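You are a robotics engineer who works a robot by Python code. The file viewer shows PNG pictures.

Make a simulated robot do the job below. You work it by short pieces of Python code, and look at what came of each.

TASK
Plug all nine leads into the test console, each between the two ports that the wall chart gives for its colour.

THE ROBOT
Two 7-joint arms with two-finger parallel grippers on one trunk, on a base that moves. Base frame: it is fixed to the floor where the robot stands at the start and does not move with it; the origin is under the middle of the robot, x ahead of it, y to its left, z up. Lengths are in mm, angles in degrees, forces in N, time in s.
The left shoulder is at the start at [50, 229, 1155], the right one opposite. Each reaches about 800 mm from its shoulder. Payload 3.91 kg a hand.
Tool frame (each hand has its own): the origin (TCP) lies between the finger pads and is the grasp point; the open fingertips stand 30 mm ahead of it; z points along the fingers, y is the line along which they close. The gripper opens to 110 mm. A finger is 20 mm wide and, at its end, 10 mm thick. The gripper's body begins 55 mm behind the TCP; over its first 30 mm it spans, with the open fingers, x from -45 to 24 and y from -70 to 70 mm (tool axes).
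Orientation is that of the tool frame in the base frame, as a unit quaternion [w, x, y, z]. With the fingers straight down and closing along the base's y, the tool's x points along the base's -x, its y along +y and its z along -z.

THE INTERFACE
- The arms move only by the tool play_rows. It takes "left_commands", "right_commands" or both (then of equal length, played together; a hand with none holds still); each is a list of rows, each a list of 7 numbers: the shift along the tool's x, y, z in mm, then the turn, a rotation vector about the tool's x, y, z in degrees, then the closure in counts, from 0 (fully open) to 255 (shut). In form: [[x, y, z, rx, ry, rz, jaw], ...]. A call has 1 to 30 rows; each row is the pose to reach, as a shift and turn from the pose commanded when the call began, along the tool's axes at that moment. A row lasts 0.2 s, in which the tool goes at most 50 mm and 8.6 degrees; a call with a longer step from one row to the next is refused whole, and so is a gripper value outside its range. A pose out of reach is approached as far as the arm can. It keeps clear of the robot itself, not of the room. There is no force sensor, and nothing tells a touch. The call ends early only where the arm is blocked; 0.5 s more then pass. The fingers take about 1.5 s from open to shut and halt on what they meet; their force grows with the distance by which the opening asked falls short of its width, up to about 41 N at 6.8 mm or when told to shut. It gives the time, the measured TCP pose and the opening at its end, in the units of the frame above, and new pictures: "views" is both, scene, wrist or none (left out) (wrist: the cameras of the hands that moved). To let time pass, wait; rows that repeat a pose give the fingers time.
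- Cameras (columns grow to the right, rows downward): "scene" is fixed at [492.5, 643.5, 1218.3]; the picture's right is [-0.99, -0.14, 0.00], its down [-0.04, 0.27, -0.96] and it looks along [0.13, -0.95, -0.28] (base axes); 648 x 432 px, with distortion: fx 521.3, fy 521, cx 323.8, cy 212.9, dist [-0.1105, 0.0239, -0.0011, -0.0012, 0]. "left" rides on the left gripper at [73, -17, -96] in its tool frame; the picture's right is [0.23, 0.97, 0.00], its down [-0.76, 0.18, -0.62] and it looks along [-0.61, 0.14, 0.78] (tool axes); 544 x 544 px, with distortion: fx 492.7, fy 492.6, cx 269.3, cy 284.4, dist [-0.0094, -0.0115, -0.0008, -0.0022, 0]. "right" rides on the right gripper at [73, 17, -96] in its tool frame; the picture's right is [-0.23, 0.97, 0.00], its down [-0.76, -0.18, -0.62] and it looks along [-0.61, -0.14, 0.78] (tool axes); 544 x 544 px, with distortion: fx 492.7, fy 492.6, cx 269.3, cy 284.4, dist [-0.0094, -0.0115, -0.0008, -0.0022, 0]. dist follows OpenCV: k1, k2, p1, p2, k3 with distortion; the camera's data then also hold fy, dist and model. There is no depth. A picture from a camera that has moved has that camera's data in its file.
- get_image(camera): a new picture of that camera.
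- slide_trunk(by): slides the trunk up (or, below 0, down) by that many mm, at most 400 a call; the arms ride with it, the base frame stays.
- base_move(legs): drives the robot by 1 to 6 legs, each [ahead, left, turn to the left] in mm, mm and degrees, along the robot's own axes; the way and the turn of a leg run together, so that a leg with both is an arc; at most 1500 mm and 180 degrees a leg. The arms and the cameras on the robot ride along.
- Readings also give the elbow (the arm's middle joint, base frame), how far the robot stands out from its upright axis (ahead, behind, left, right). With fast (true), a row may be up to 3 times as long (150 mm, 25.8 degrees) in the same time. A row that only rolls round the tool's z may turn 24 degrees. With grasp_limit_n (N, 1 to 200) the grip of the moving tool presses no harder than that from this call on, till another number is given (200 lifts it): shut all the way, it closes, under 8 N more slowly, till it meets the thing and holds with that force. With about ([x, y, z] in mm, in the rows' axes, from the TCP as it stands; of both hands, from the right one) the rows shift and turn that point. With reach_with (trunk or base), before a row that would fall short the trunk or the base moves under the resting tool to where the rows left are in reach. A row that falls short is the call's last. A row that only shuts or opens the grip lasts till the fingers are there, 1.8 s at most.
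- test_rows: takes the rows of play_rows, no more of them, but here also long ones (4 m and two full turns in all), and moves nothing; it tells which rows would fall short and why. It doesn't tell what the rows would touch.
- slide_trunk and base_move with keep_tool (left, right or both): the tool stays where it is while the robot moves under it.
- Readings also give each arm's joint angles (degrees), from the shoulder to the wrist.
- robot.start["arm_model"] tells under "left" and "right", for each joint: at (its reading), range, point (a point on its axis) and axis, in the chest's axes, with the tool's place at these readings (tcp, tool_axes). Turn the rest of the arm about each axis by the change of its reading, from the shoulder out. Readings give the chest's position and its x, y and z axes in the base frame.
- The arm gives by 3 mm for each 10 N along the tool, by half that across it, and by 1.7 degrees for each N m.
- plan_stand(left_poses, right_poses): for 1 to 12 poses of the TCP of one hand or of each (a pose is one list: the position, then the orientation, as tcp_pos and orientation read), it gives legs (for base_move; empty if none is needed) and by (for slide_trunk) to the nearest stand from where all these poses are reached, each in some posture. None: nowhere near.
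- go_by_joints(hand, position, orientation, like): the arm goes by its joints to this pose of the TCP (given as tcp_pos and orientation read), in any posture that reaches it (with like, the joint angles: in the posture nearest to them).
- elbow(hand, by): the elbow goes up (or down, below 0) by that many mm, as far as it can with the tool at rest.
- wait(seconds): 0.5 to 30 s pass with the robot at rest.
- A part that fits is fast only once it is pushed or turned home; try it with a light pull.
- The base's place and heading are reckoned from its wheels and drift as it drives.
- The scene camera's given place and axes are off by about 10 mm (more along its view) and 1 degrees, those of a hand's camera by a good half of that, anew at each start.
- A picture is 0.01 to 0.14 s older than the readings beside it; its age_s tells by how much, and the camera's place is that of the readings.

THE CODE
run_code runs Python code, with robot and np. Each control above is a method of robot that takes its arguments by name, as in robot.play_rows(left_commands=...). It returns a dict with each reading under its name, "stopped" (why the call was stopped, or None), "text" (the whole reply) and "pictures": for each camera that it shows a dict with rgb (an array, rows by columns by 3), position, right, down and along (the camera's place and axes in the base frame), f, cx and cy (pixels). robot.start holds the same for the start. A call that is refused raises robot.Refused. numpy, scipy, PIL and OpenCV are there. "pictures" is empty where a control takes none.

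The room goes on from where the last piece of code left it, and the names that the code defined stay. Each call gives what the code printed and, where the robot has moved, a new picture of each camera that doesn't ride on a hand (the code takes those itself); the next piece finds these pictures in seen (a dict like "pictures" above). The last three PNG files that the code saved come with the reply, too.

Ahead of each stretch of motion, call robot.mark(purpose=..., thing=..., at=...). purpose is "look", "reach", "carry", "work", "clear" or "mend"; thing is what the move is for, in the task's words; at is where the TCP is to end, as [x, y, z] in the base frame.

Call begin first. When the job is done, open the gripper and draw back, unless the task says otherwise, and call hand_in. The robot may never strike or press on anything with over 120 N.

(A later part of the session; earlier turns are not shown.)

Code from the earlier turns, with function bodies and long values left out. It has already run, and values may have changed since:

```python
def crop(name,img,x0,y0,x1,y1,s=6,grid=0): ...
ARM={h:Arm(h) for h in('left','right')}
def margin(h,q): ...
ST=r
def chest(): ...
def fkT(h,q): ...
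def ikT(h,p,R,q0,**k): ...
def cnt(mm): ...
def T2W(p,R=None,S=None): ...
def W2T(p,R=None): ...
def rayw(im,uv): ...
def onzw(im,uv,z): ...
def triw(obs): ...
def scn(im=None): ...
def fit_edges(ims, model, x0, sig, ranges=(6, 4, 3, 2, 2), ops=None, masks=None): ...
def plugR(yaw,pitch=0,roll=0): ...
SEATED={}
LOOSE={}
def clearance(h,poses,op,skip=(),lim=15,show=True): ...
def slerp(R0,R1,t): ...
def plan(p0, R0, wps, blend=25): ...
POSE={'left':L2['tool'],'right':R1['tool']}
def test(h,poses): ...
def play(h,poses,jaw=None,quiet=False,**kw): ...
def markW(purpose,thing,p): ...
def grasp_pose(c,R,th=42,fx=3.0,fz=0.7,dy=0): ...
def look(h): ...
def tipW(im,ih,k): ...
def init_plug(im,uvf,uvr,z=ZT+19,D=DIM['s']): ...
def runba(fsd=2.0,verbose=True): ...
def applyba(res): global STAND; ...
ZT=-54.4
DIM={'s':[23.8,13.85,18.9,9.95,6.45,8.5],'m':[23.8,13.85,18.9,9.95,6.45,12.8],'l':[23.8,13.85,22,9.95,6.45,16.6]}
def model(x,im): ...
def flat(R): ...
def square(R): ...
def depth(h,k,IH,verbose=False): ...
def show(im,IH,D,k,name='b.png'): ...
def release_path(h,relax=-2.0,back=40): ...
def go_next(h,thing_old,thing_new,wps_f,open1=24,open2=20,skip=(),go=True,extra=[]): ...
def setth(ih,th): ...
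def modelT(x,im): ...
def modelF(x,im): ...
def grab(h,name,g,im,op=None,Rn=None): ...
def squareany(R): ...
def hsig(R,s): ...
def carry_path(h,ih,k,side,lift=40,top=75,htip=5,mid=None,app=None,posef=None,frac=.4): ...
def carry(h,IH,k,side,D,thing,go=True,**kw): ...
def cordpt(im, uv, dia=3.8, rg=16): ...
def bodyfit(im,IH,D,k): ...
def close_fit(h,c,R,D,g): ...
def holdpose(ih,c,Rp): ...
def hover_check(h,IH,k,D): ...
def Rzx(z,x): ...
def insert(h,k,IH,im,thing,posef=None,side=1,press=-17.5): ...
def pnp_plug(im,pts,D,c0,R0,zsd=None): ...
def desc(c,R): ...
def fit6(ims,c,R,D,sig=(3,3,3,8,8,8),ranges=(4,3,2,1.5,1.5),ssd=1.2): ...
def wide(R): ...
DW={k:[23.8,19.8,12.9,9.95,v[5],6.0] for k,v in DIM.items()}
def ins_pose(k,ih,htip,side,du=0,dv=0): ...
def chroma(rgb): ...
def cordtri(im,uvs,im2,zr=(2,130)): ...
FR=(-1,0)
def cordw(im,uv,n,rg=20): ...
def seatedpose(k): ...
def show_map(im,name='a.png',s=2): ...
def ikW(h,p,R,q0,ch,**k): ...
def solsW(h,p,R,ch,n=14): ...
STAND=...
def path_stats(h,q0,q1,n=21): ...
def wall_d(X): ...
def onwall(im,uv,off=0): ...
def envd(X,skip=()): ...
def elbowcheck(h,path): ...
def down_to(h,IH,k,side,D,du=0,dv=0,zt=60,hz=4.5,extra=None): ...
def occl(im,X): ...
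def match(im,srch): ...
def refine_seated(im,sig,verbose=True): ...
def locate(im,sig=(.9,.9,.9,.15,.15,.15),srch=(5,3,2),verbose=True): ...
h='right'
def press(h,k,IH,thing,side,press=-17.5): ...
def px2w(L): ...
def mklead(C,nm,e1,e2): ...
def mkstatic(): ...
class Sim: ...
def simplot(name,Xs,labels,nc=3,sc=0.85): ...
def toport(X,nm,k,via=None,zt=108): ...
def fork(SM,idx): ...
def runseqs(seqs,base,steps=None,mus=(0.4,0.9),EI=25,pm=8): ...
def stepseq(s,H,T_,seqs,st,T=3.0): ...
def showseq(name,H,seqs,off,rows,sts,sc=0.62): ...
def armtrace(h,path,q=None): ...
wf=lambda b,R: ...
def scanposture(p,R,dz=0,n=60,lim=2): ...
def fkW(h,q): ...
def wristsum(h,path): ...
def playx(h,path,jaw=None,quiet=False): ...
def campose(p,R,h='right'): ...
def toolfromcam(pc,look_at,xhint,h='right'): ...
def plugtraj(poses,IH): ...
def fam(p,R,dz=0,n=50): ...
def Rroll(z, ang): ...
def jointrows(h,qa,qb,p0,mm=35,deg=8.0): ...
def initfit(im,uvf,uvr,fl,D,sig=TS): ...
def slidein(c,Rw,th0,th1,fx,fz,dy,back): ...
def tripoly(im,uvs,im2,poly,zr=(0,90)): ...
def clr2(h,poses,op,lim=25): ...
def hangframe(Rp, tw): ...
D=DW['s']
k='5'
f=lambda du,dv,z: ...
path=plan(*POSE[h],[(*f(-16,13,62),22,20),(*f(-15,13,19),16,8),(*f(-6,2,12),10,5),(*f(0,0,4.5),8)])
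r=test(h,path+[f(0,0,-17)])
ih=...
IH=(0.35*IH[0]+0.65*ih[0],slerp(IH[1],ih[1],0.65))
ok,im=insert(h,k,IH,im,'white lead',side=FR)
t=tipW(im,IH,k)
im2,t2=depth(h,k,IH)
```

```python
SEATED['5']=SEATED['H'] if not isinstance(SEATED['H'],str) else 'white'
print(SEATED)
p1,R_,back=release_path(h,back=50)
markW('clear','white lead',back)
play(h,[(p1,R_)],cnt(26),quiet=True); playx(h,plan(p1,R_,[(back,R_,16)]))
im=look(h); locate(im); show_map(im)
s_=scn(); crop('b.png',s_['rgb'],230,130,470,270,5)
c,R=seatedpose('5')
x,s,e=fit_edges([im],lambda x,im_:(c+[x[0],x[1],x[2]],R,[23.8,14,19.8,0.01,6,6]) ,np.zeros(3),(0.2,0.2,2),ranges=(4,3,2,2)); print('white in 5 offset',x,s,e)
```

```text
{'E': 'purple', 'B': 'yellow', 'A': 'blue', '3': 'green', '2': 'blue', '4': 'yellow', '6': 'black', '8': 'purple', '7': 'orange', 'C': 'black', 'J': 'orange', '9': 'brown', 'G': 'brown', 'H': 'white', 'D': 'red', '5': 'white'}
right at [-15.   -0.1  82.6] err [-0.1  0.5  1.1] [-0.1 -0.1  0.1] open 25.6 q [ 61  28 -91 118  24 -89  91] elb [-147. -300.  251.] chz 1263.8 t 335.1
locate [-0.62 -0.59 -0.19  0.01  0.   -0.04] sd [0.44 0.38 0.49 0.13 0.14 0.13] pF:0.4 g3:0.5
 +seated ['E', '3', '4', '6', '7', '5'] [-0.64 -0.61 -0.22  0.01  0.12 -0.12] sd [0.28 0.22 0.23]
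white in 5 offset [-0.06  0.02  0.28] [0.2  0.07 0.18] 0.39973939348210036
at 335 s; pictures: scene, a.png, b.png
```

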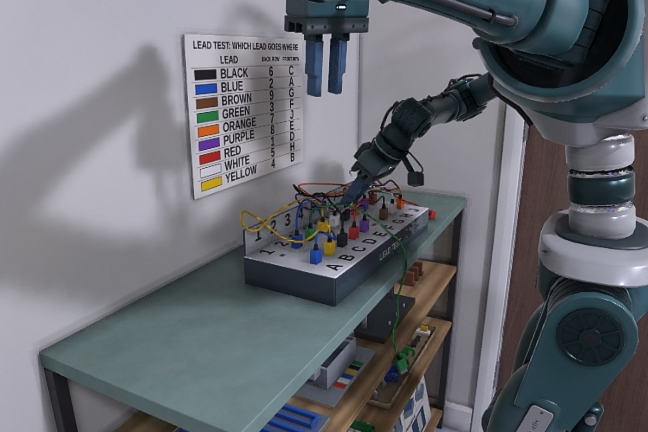

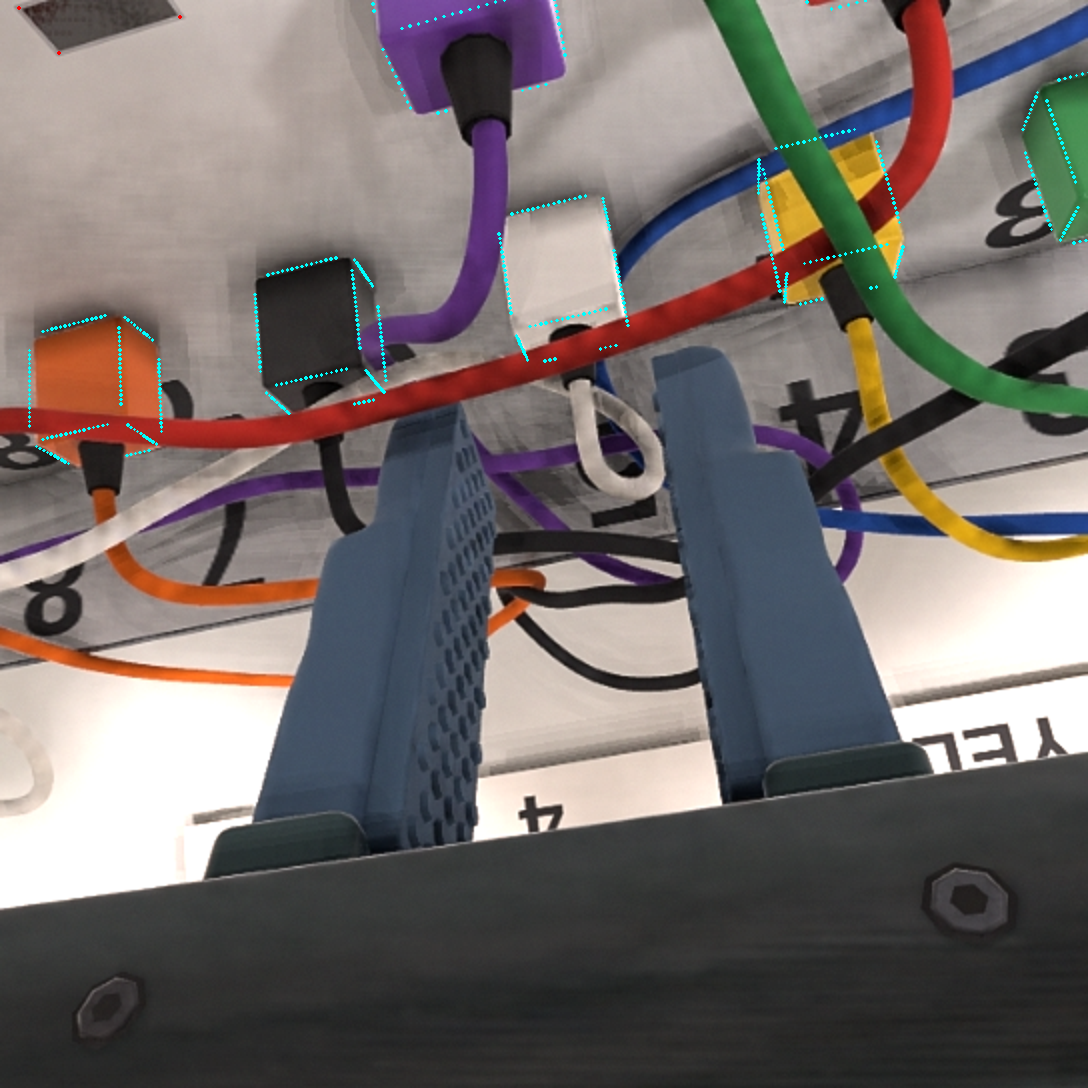

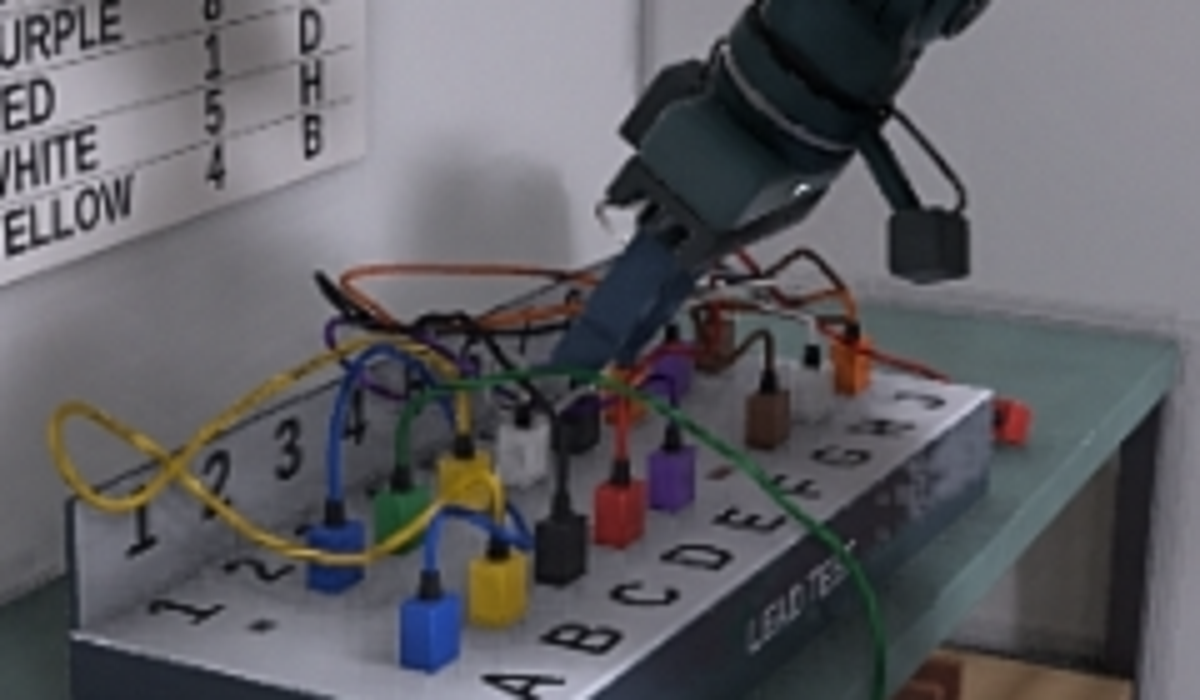

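```python
crop('a.png',s_['rgb'],330,155,450,230,10,grid=10)
print(triw([(im,(24,392)),(s_,(350,172))]))
print(onzw(s_,(432.4,214.4),-46))
```

```text
(array([  63.11, -130.56,   86.2 ]), [1.3, 0.2])
[ -78.3  -323.07  -46.  ]
at 335 s; pictures: a.png
```

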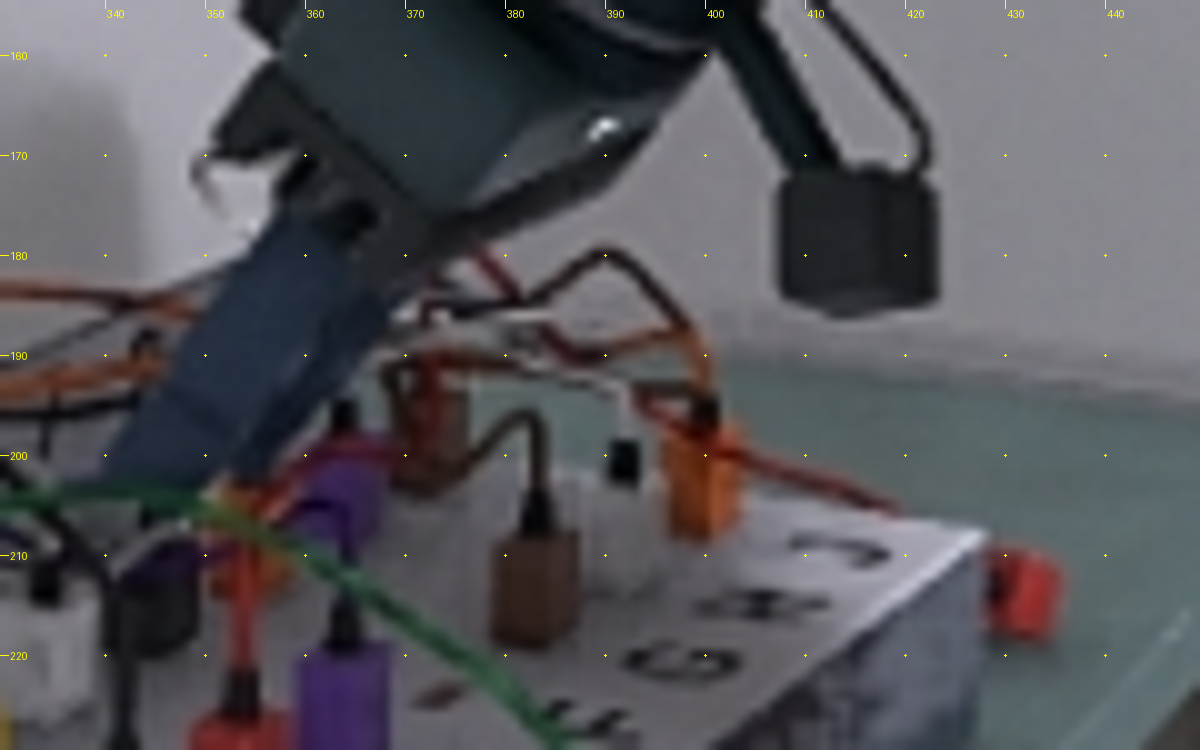

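```python
cR=np.array([-78,-323,-46.]); gR=grasp_pose(cR,plugR(-100),46,1,3); print(gR[0],gR[1].round(2)); fam(*gR)
pts=np.array([[15,-165,70],[63,-130,86],[-35,-147,50],[35,-196,40],[-78,-323,-46],[-35,-98,40],[35,-260,40]])
for pv,Rv2 in [((-12,-215,175),Rzx((0.22,-0.12,-1),(-1,-0.35,0))),((-25,-225,185),Rzx((0.25,-0.15,-1),(-1,-0.7,0))),((-10,-190,200),Rzx((0.3,-0.2,-1),(-1,-0.5,0)))]:
    pc,Rc=campose(np.array(pv,float),Rv2); Y=(pts-pc)@Rc; print(pv,(Y[:,:2]/Y[:,2:]*492+[269,284]).round().tolist())
```

```text
[ -74.55 -303.46  -21.42] [[-0.12 -0.98 -0.12]
 [-0.71  0.17 -0.68]
 [ 0.69  0.   -0.72]]
[[   4    2   -1   97  137  105   91 -350 -180   81]
 [  37   46  -71   97 -150  112  149 -247 -381  211]
 [  67   46 -112   97 -127   98  165 -181 -379  293]
 [  74   43 -122   97 -122   93  168 -165 -370  313]]
[[   4   -1    2   97  -46 -103  -91 -350 -165   81]
 [  52   48  -91   97   42 -106  -22 -215 -386  251]
 [  78   41 -128   97   62  -90  -10 -154 -362  326]
 [  88   32 -145   97   72  -79   -5 -123 -327  364]]
(-12, -215, 175) [[414.0, 153.0], [454.0, 269.0], [504.0, 18.0], [336.0, 140.0], [112.0, -249.0], [626.0, 29.0], [209.0, 118.0]]
(-25, -225, 185) [[408.0, 202.0], [412.0, 309.0], [512.0, 112.0], [339.0, 168.0], [230.0, -253.0], [600.0, 149.0], [230.0, 115.0]]
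(-10, -190, 200) [[384.0, 109.0], [406.0, 229.0], [485.0, -11.0], [319.0, 89.0], [158.0, -351.0], [597.0, 21.0], [201.0, 45.0]]
at 335 s; pictures: none, as the robot has not moved
```

```python
POSE[h]=im['tool']
pv=np.array([-5,-195,180.]);Rv2=Rzx((-0.08,-0.12,-1),(-1,-0.6,0))
pc,Rc=campose(pv,Rv2); Y=(pts-pc)@Rc; print((Y[:,:2]/Y[:,2:]*492+[269,284]).round().tolist())
p0,R0=POSE[h]
path=plan(p0,R0,[(np.array([-35,-12,150.]),slerp(R0,Rv2,0.2),30,30),(pv,Rv2,42)])
pre=(gR[0]+[0,0,45],gR[1]); nxt=plan(pv,Rv2,[(np.array([-65,-295,110.]),gR[1],40,30),(*pre,25)])
clearance(h,path,26,lim=40); clearance(h,nxt+[gR],26,lim=40); r=test(h,path); wristsum(h,path+nxt+[gR]); print(len(path))
if 'every row' in r['text']:
    markW('reach','red lead, loose plug',gR[0])
    playx(h,path); im=look(h); locate(im); show_map(im); s_=scn(); crop('b.png',s_['rgb'],230,130,470,270,5)
```

```text
[[339.0, 209.0], [369.0, 329.0], [418.0, 106.0], [268.0, 200.0], [122.0, -125.0], [510.0, 136.0], [151.0, 161.0]]
clear {}
clear {'body-console': (-7.4, 11), 'body-sJ': (3.2, 11), 'tips-table': (4.5, 11), 'wrist-sJ': (7.9, 11), 'fing-console': (21.0, 11), 'fing-table': (21.7, 11), 'wrist-console': (29.1, 11), 'wrist-sH': (32.5, 11)}
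test: every row is in reach
q5 32..83 q6 -113..-91 q7 -18..87 q3 -110..-78 q4 97..124 maxstep 11 err 0.0 elbow-wall 75 fore 90 [  66.   46. -110.   97.   52.  -99.  -16.]
8
right at [  -6.2 -193.2  180.4] err [-1.2  1.8  0.4] [0.3 0.1 0.3] open 25.6 q [  78   51  -78  106   83 -102   22] elb [-185. -400.  350.] chz 1262.8 t 337.1
locate [ 0.45 -0.73  0.01 -0.06 -0.05 -0.02] sd [0.47 0.51 0.73 0.13 0.13 0.12] gG:0.1 gH:0.2 g6:0.6 g9:0.4
 +seated ['6', '8', '7', 'J', '9', 'G', 'H'] [ 0.54 -1.29  0.94 -0.04  0.05 -0.19] sd [0.4  0.39 0.46]
at 337 s; pictures: scene, a.png, b.png
```

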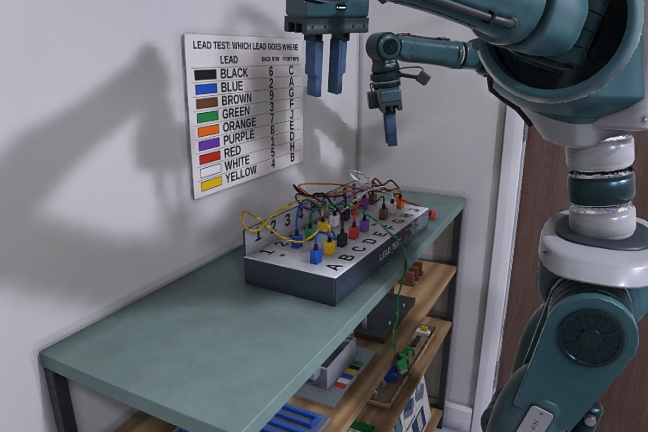

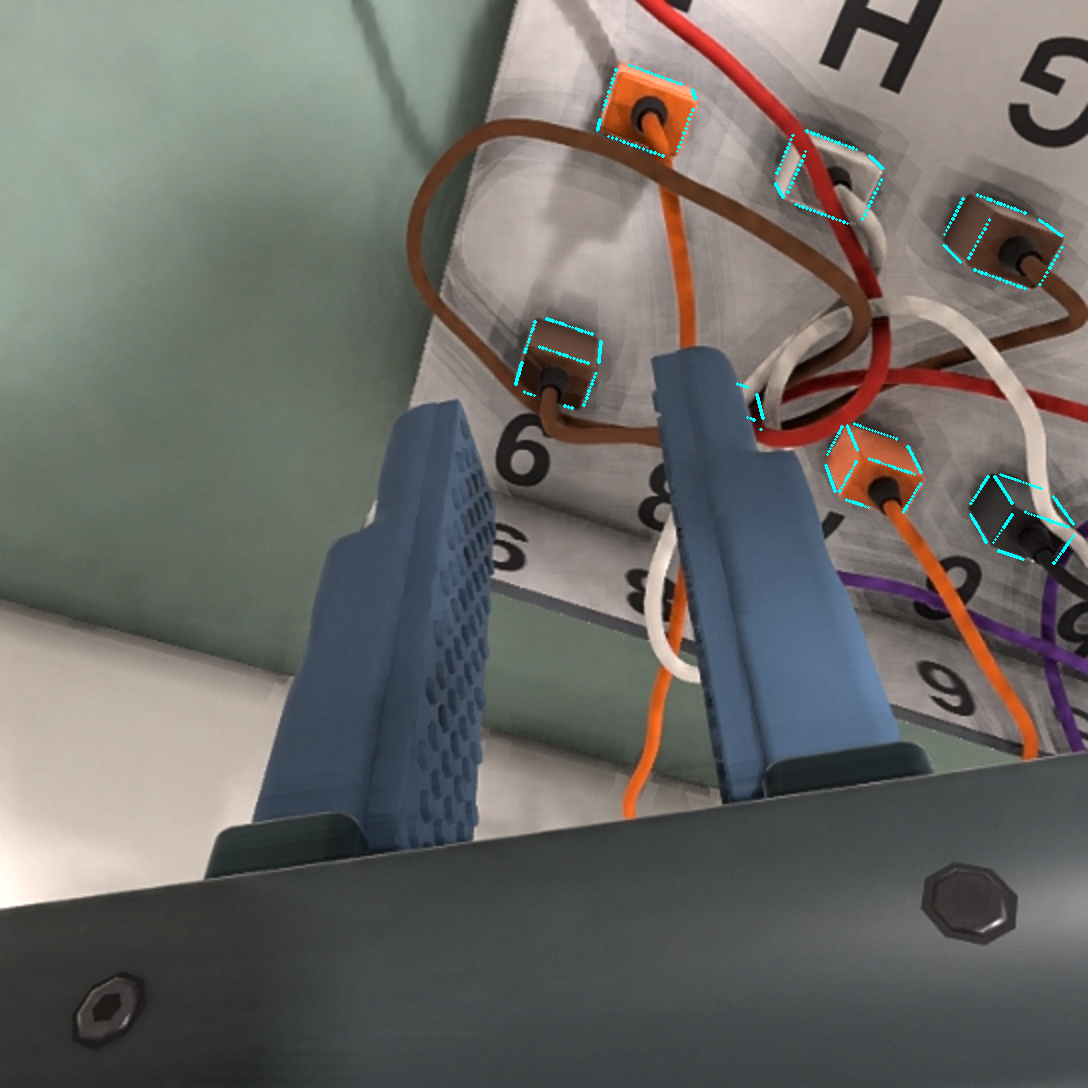

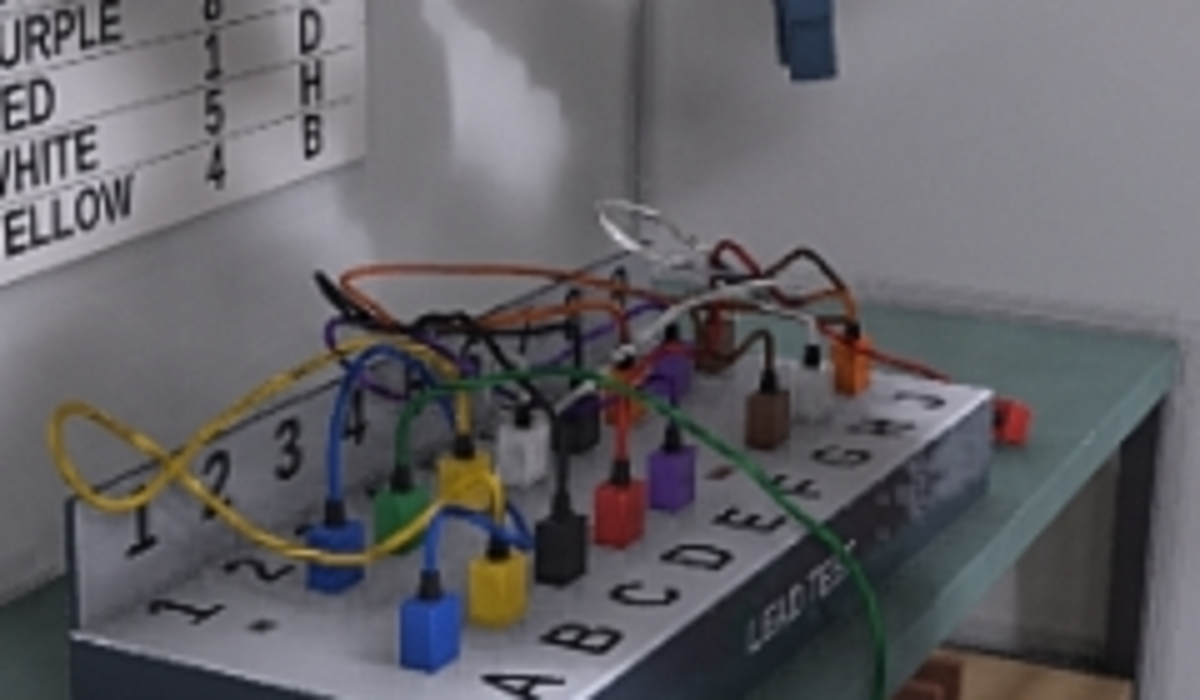

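```python
imA=im; sA=s_
crop('a.png',np.clip(im['rgb']*1.25,0,255).astype(np.uint8),350,80,520,250,7,grid=10)
crop('b.png',np.clip(s_['rgb']*1.5,0,255).astype(np.uint8),342,163,412,213,16,grid=10)
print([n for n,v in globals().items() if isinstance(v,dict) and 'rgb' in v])
```

```text
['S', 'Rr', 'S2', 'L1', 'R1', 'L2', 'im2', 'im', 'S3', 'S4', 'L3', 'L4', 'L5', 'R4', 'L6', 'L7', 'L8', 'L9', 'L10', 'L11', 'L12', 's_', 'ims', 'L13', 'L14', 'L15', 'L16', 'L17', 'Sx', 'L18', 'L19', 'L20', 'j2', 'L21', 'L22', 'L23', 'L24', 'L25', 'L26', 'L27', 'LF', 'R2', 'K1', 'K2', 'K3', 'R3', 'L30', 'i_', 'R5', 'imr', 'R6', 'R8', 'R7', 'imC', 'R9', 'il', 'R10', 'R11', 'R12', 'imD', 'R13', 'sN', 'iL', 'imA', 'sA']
at 337 s; pictures: a.png, b.png
```

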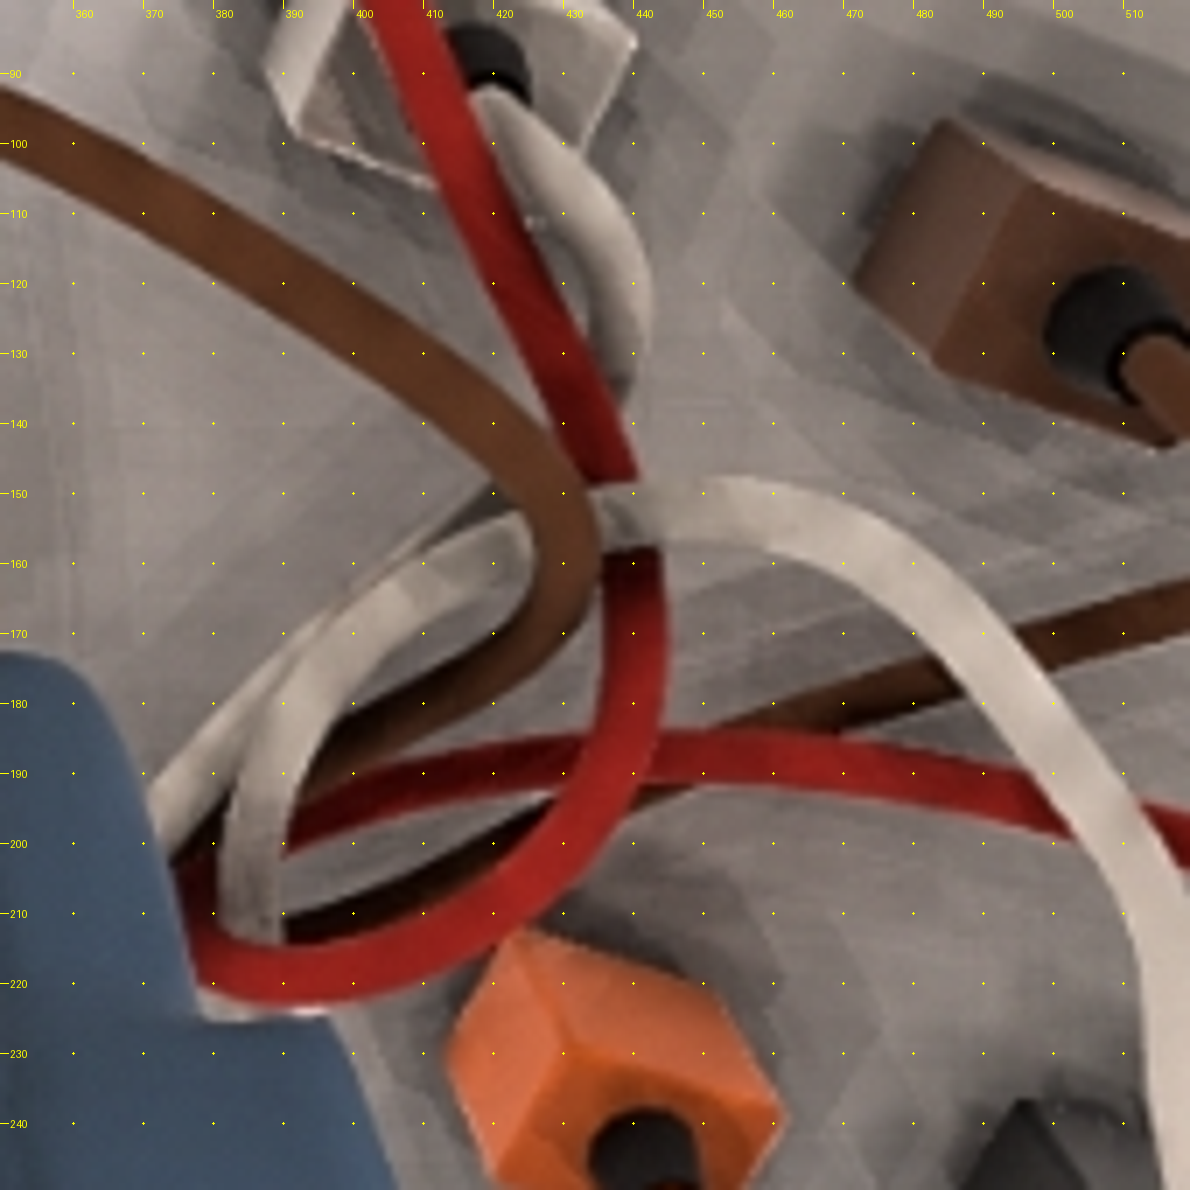

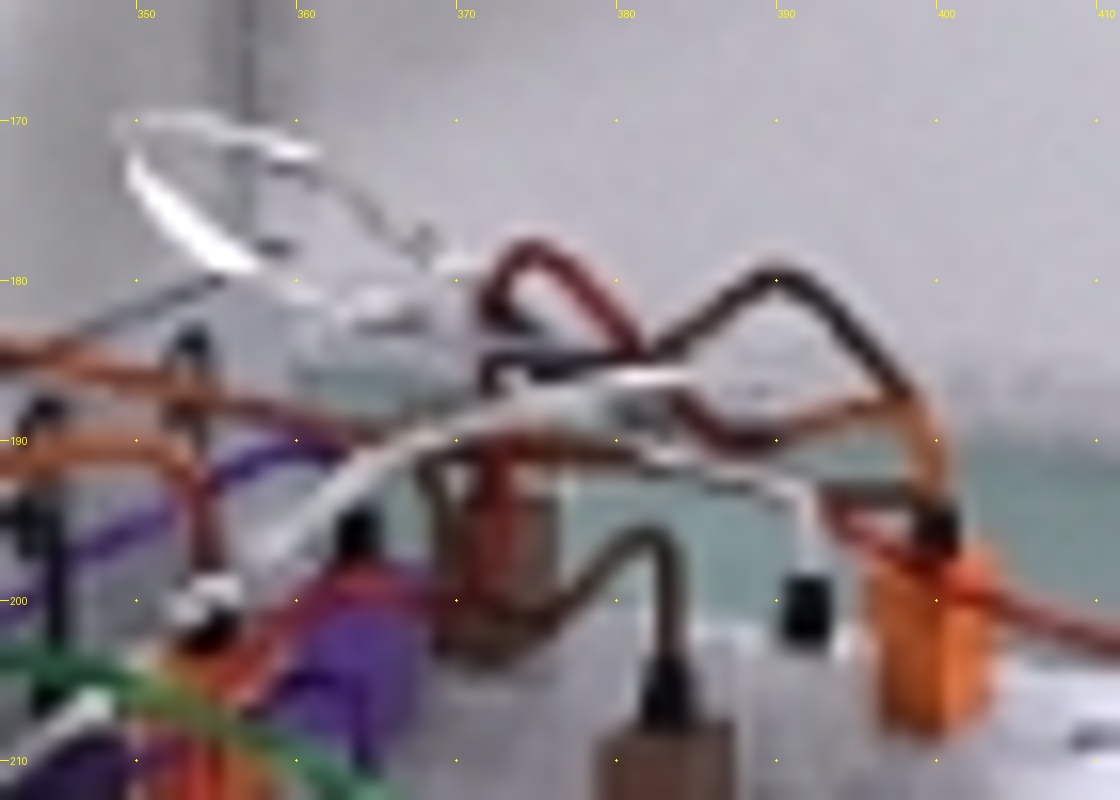

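```python
POSE[h]=im['tool']
gR=grasp_pose(cR,plugR(-100),50,1,3); pre=(gR[0]+[0,0,75],gR[1])
path=plan(*POSE[h],[(np.array([-58,-285,130.]),slerp(POSE[h][1],gR[1],0.8),38,35),(*pre,25)])
clearance(h,path,26,lim=70); r=test(h,path); wristsum(h,path); print(len(path))
if 'every row' in r['text']:
    playx(h,path); im=look(h); 
    try: locate(im)
    except Exception as e: print('locate',e)
    show_map(im); s_=scn(); crop('b.png',s_['rgb'],300,100,500,250,6)
```

```text
clear {'body-sJ': (52.6, 8)}
test: every row is in reach
q5 56..82 q6 -111..-105 q7 -19..16 q3 -102..-80 q4 106..111 maxstep 6 err 0.0 elbow-wall 61 fore 76 [  70.   55. -102.  109.   56. -106.  -19.]
9
right at [ -73.7 -305.7   54. ] err [ 1.1 -0.7 -1. ] [-0.1  0.  -0.1] open 25.6 q [  76   54 -110  109   58 -102  -17] elb [-201. -412.  337.] chz 1264.6 t 339.3
no console features
at 339 s; pictures: scene, a.png, b.png
```

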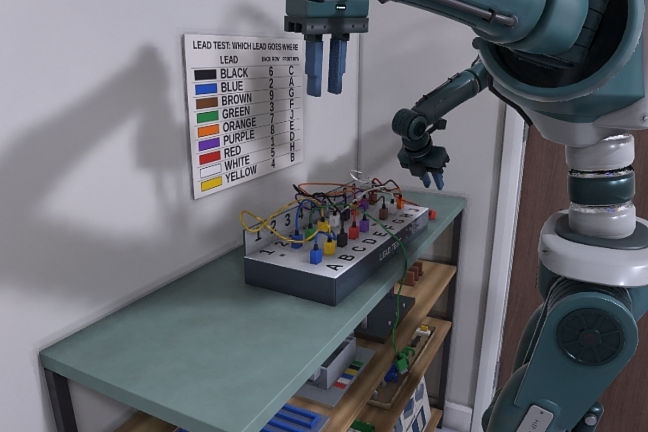

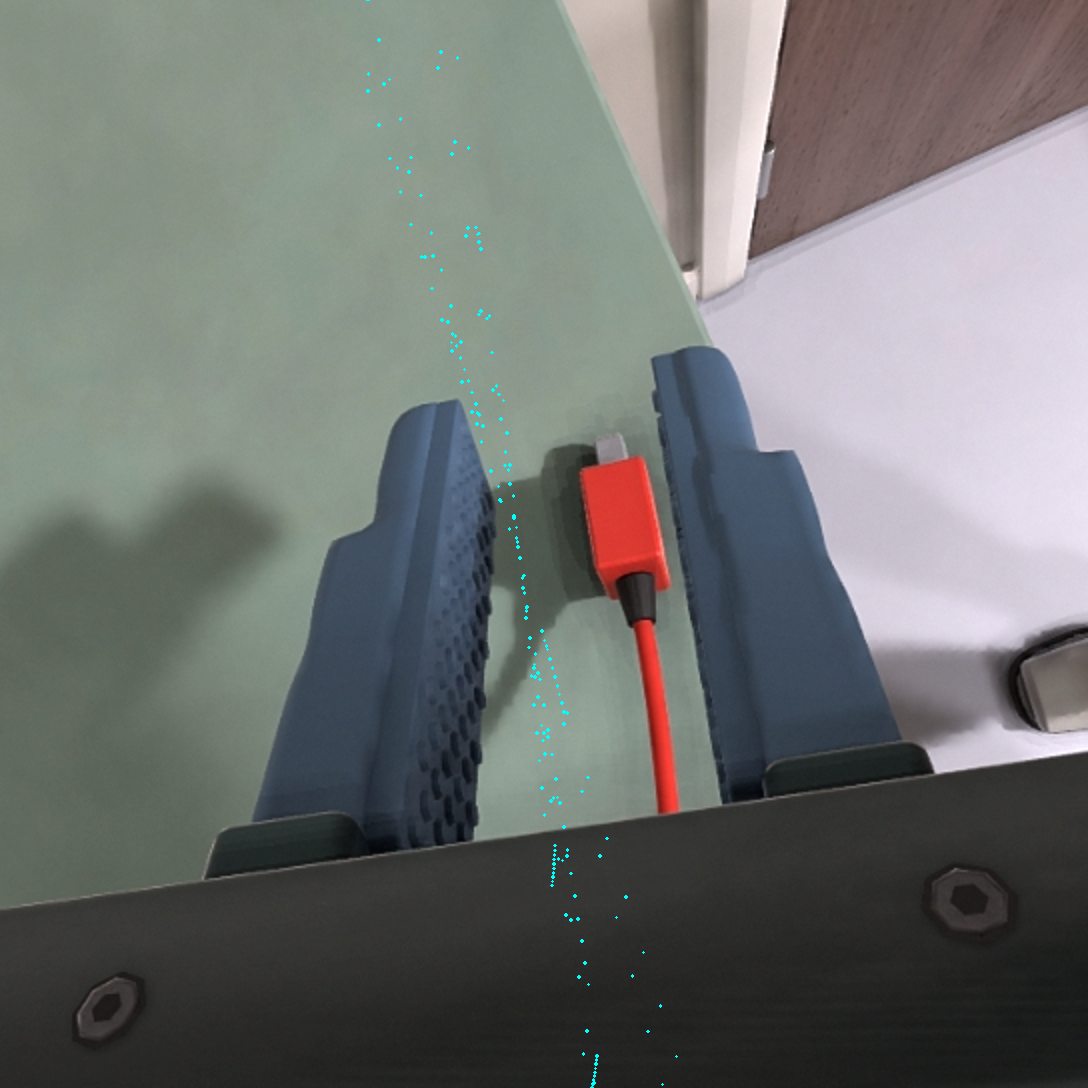

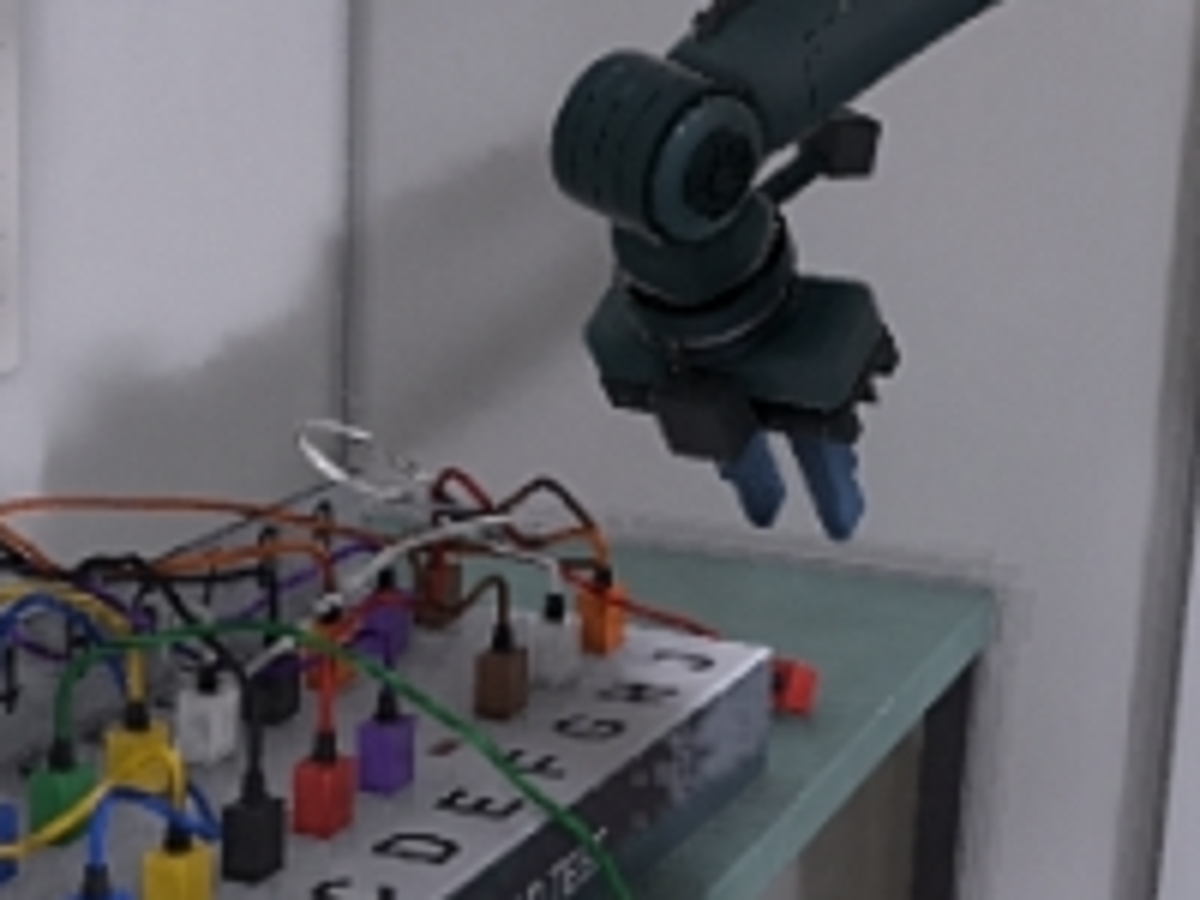

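```python
print(DIM,DW)
Dn=DIM['s'] if 's' in DIM else DIM
c,yw=init_plug(im,(306,231),(318,285),z=ZT+19); c[2]=-44.9; print(c,yw)
res=fit6([im],c,plugR(yw),Dn,sig=(3,3,2,8,8,6)); print(res)
```

```text
{'s': [23.8, 13.85, 18.9, 9.95, 6.45, 8.5], 'm': [23.8, 13.85, 18.9, 9.95, 6.45, 12.8], 'l': [23.8, 13.85, 18.9, 9.95, 6.35, 16.4]} {'s': [23.8, 19.8, 12.9, 9.95, 8.5, 6.0], 'm': [23.8, 19.8, 12.9, 9.95, 12.8, 6.0], 'l': [23.8, 19.8, 12.9, 9.95, 16.4, 6.0]}
init len 23.5
[ -77.33 -316.75  -44.9 ] -97.87568463850262
c [ -76.3 -316.6  -45.2] axis [-0.17 -0.98 -0.05] yaw -100.1 nose-down 2.6 y-tilt -1.2 sd [0.11 0.21 1.76 0.61 1.38 0.54] scene off [0. 0. 0.] rms 0.26
(array([ -76.26, -316.59,  -45.23]), array([[-0.17,  0.98,  0.01],
       [-0.98, -0.17, -0.05],
       [-0.05, -0.02,  1.  ]]), [23.8, 13.85, 18.9, 9.95, 6.45, 8.5])
at 339 s; pictures: none, as the robot has not moved
```

```python
cR,RR,Dn=res; LOOSE['R2']=(cR,RR,Dn)
for th in (50,54,56,58,62):
    for fx,fz in ((1,1),(2,3)):
        g=grasp_pose(cR,RR,th,fx,fz); b=clearance('left',[g],20,skip=('R2',),show=False,lim=30); print(th,fx,fz,{a+'-'+c_:v[0] for (a,c_),v in b.items()})
print({k_:v for k_,v in ST.items() if 'text' not in k_ and 'pict' not in k_})
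```

```text
50 1 1 {'tips-table': 3.6, 'fing-table': 22.8, 'fing-console': 25.6, 'body-console': -1.9, 'body-sJ': 5.3, 'wrist-sJ': 16.5}
50 2 3 {'tips-table': 5.6, 'fing-table': 24.8, 'fing-console': 27.6, 'body-console': -0.1, 'body-sJ': 7.3, 'wrist-sJ': 18.4}
54 1 1 {'tips-table': 4.2, 'fing-table': 24.4, 'body-console': 4.2, 'body-sJ': 14.0, 'wrist-sJ': 25.8}
54 2 3 {'tips-table': 6.2, 'fing-table': 26.4, 'body-console': 6.3, 'body-sJ': 15.8, 'wrist-sJ': 27.9}
56 1 1 {'tips-table': 4.5, 'fing-table': 25.2, 'body-console': 7.4, 'body-sJ': 17.8}
56 2 3 {'tips-table': 6.5, 'fing-table': 27.2, 'body-console': 9.4, 'body-sJ': 19.7}
58 1 1 {'tips-table': 4.8, 'fing-table': 26.0, 'body-console': 10.5, 'body-sJ': 21.8}
58 2 3 {'tips-table': 6.8, 'fing-table': 28.0, 'body-console': 12.5, 'body-sJ': 23.8}
62 1 1 {'tips-table': 5.4, 'fing-table': 27.5, 'body-console': 16.5, 'body-sJ': 29.8}
62 2 3 {'tips-table': 7.4, 'fing-table': 29.4, 'body-console': 18.6}
{'stopped': None, 'time_s': 339.3, 'left_tcp_pos': [584.9, -94.7, 1198.4], 'left_orientation': [0.052, 0.354, 0.932, -0.051], 'left_opening': 27.8, 'left_joint angles': [106.5, 64.1, -81.5, 129.0, 107.2, -95.6, 48.1], 'left_elbow': [558.3, 221.3, 1310.6], 'right_tcp_pos': [385.6, -642.2, 928.7], 'right_orientation': [-0.301, -0.451, 0.824, -0.165], 'right_opening': 25.6, 'right_joint angles': [76.0, 54.0, -109.6, 109.0, 58.2, -102.4, -17.3], 'right_elbow': [227.8, -691.6, 1211.8], "right joints allow a turn about the tool's z of": [200.0, -160.0], 'trunk travel left (down, up)': [-485.0, 18.0], 'robot x, y, heading': [184.0, -166.3, -22.5], 'stands out': [435.0, 295.0, 561.0, 537.0], 'chest position': [184.6, -166.7, 1264.6], 'chest axes': [[0.9251, -0.3797, 0.0], [0.3797, 0.9251, 0.0], [0.0, 0.0, 1.0]]}
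at 339 s; pictures: none, as the robot has not moved
```

```python
chW,RchW=T2W(*chest()); print('chest W',chW,RchW.round(3),STAND)
for hh in ('left','right'): print(hh,'shoulder',T2W(fkT(hh,ST[hh+'_joint angles'])[2][1]).round(),'rng',ARM[hh].rng.T.round().tolist())
th=57; g=grasp_pose(cR,RR,th,0,2); ihn=(g[1].T@(cR-g[0]),g[1].T@RR); gi=ins_pose('1',ihn,-10,1)
print(g[0],gi[0],gi[1].round(2))
def fam2(hh,p,R,sh=(0,0,0),n=40):
    out=[];A=ARM[hh]
    for i in range(n):
        q=A.rng[:,0]+(A.rng[:,1]-A.rng[:,0])*np.random.uniform(.1,.9,7)
        q,e=ikT(hh,*W2T(p-np.array(sh,float),R),q)
        if np.max(np.abs(e))<0.7: out.append(np.r_[q,T2W(fkT(hh,q)[2][3])+sh,margin(hh,q)])
    out=np.array(out)
    if not len(out): print('  none'); return out
    for sg in (1,-1):
        o=out[out[:,5]*sg>0]
        if len(o): o=o[np.argsort(-o[:,-1])]; print(o[:3].round().astype(int))
    return out
for sh in ((0,0,0),(0,0,-110),(0,-100,0),(0,-100,-110)):
    print('left grasp, shift',sh); fam2('left',*g,sh)
for sh in ((0,0,0),(0,-100,0),(0,-100,-110)):
    print('left ins, shift',sh); fam2('left',*gi,sh)
for sh in ((0,250,0),(0,450,0)):
    print('right ins, shift',sh); fam2('right',*gi,sh)
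```

```text
chest W [-441.21   56.86  389.88] [[ 1. -0.  0.]
 [ 0.  1.  0.]
 [ 0.  0.  1.]] [ 673.93 -147.79  874.72   -0.63]
left shoulder [-392.  286.  390.] rng [[-66.0, -23.0, -147.0, 2.0, -164.0, -115.0, -172.0], [170.0, 147.0, 147.0, 144.0, 164.0, 115.0, 172.0]]
right shoulder [-391. -172.  390.] rng [[-66.0, -23.0, -147.0, 2.0, -164.0, -115.0, -172.0], [170.0, 147.0, 147.0, 144.0, 164.0, 115.0, 172.0]]
[ -73.08 -301.84  -17.36] [ 35.1  223.66  28.34] [[-0.    1.    0.  ]
 [ 0.54  0.   -0.84]
 [-0.84  0.   -0.54]]
left grasp, shift (0, 0, 0)
  none
left grasp, shift (0, 0, -110)
  none
left grasp, shift (0, -100, 0)
[[  54  -20  -89   48 -106   53  -37 -162   62  221    3]
 [  53  -20  -88   48 -107   53  -37 -164   62  219    3]
 [  56  -20  -93   48 -101   50  -36 -156   62  230    3]]
[[  56  -20  -94   48   79  -50  144 -155   62  231    3]
 [  52  -20  -86   48   71  -54  143 -167   62  215    3]
 [  58  -20  -97   48   83  -48  144 -151   61  238    3]]
left grasp, shift (0, -100, -110)
[[  71  -16  -93   65  -96   56  -22 -115   84  182    7]
 [  65  -16  -86   65 -104   62  -23 -125   84  158    7]
 [  61  -16  -80   65 -109   66  -25 -134   82  141    7]]
[[  66  -16  -87   65   78  -61  157 -123   84  162    7]
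 [  61  -16  -80   65   70  -66  155 -135   82  140    7]
 [  56  -17  -73   65   63  -71  153 -149   76  121    6]]
left ins, shift (0, 0, 0)
[[  52   47  -78   75  -47   54   85 -214  501  253   61]
 [  65   47 -101   75  -28   48   75 -190  501  292   46]
 [  32   39  -42   75  -73   69   94 -247  471  186   46]]
[[  27   34  -31   75   98  -75  -84 -256  451  164   40]
 [  27   34  -30   75   98  -76  -84 -257  449  163   39]
 [  26   32  -28   75   96  -77  -84 -258  444  158   38]]
left ins, shift (0, -100, 0)
[[  57   53  -86   65  -34   64   71 -223  423  280   51]
 [  63   53  -97   65  -27   63   67 -214  423  295   50]
 [  55   53  -83   65  -36   65   72 -226  423  276   50]]
[[  35   46  -43   65  117  -77  -98 -254  402  214   38]
 [  32   44  -36   65  111  -80  -97 -258  393  201   35]
 [  26   34  -15   65   94  -91  -94 -263  356  164   24]]
left ins, shift (0, -100, -110)
[[  60   62  -74   80  -43   69   88 -249  451  202   46]
 [  55   61  -67   80  -46   70   90 -252  449  192   45]
 [  37   54  -37   80  -63   80   98 -262  429  136   35]]
[[  45   58  -51   80  126  -75  -86 -258  441  164   38]
 [  35   51  -31   80  114  -83  -81 -263  422  124   32]
 [  34   50  -30   80  113  -84  -81 -263  419  120   31]]
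right ins, shift (0, 250, 0)
[[  73  -15 -125   42 -105  108  -27 -112  175  291    7]
 [  71  -14 -122   42 -109  110  -28 -113  171  285    5]
 [  71  -14 -121   42 -110  110  -28 -114  171  284    5]]
[[  76  -18 -136   42   86 -104  154 -112  187  306    5]
 [  71  -14 -121   42   70 -110  152 -114  170  284    5]
 [  77  -18 -138   42   89 -103  154 -112  190  309    5]]
right ins, shift (0, 450, 0)
[[  23   -2  -16   75  127  108  -87 -252  297  112    7]
 [  71   23 -110   75 -130  110  -29 -116  175  287    5]
 [  24    0  -21   75  131  111  -85 -248  283  114    4]]
[[  81   17 -129   75   67 -100  158  -95  201  333   14]
 [  22   -9   -8   75  -63 -103   89 -260  329  113   12]
 [  21  -13   -2   75  -69  -98   87 -263  350  116   10]]
at 339 s; pictures: none, as the robot has not moved
```

```python
print(robot.start.get('stands out'))
imR2=im; s_=scn()
crop('a.png',np.clip(s_['rgb']*1.5,0,255).astype(np.uint8),380,335,430,390,20,grid=5)
crop('b.png',np.clip(s_['rgb']*1.3,0,255).astype(np.uint8),300,180,648,432,3,grid=20)
def onu(im,uv,u):
    o,d=rayw(im,uv) if isinstance(rayw(im,uv),tuple) else (im['pc'],rayw(im,uv)); return o+d*(u-o[0])/d[0]
for u in (-110,-120,-130,-140): print(u,onu(s_,(402.5,365),u).round(),onu(s_,(405,258),u).round())
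```

```text
[457.0, 295.0, 295.0, 565.0]
-110 [-110.  -66. -335.] [-110.  -46.  -63.]
-120 [-120.  -38. -316.] [-120.  -19.  -51.]
-130 [-130.  -10. -296.] [-130.    9.  -40.]
-140 [-140.   18. -277.] [-140.   37.  -28.]
at 339 s; pictures: a.png, b.png
```

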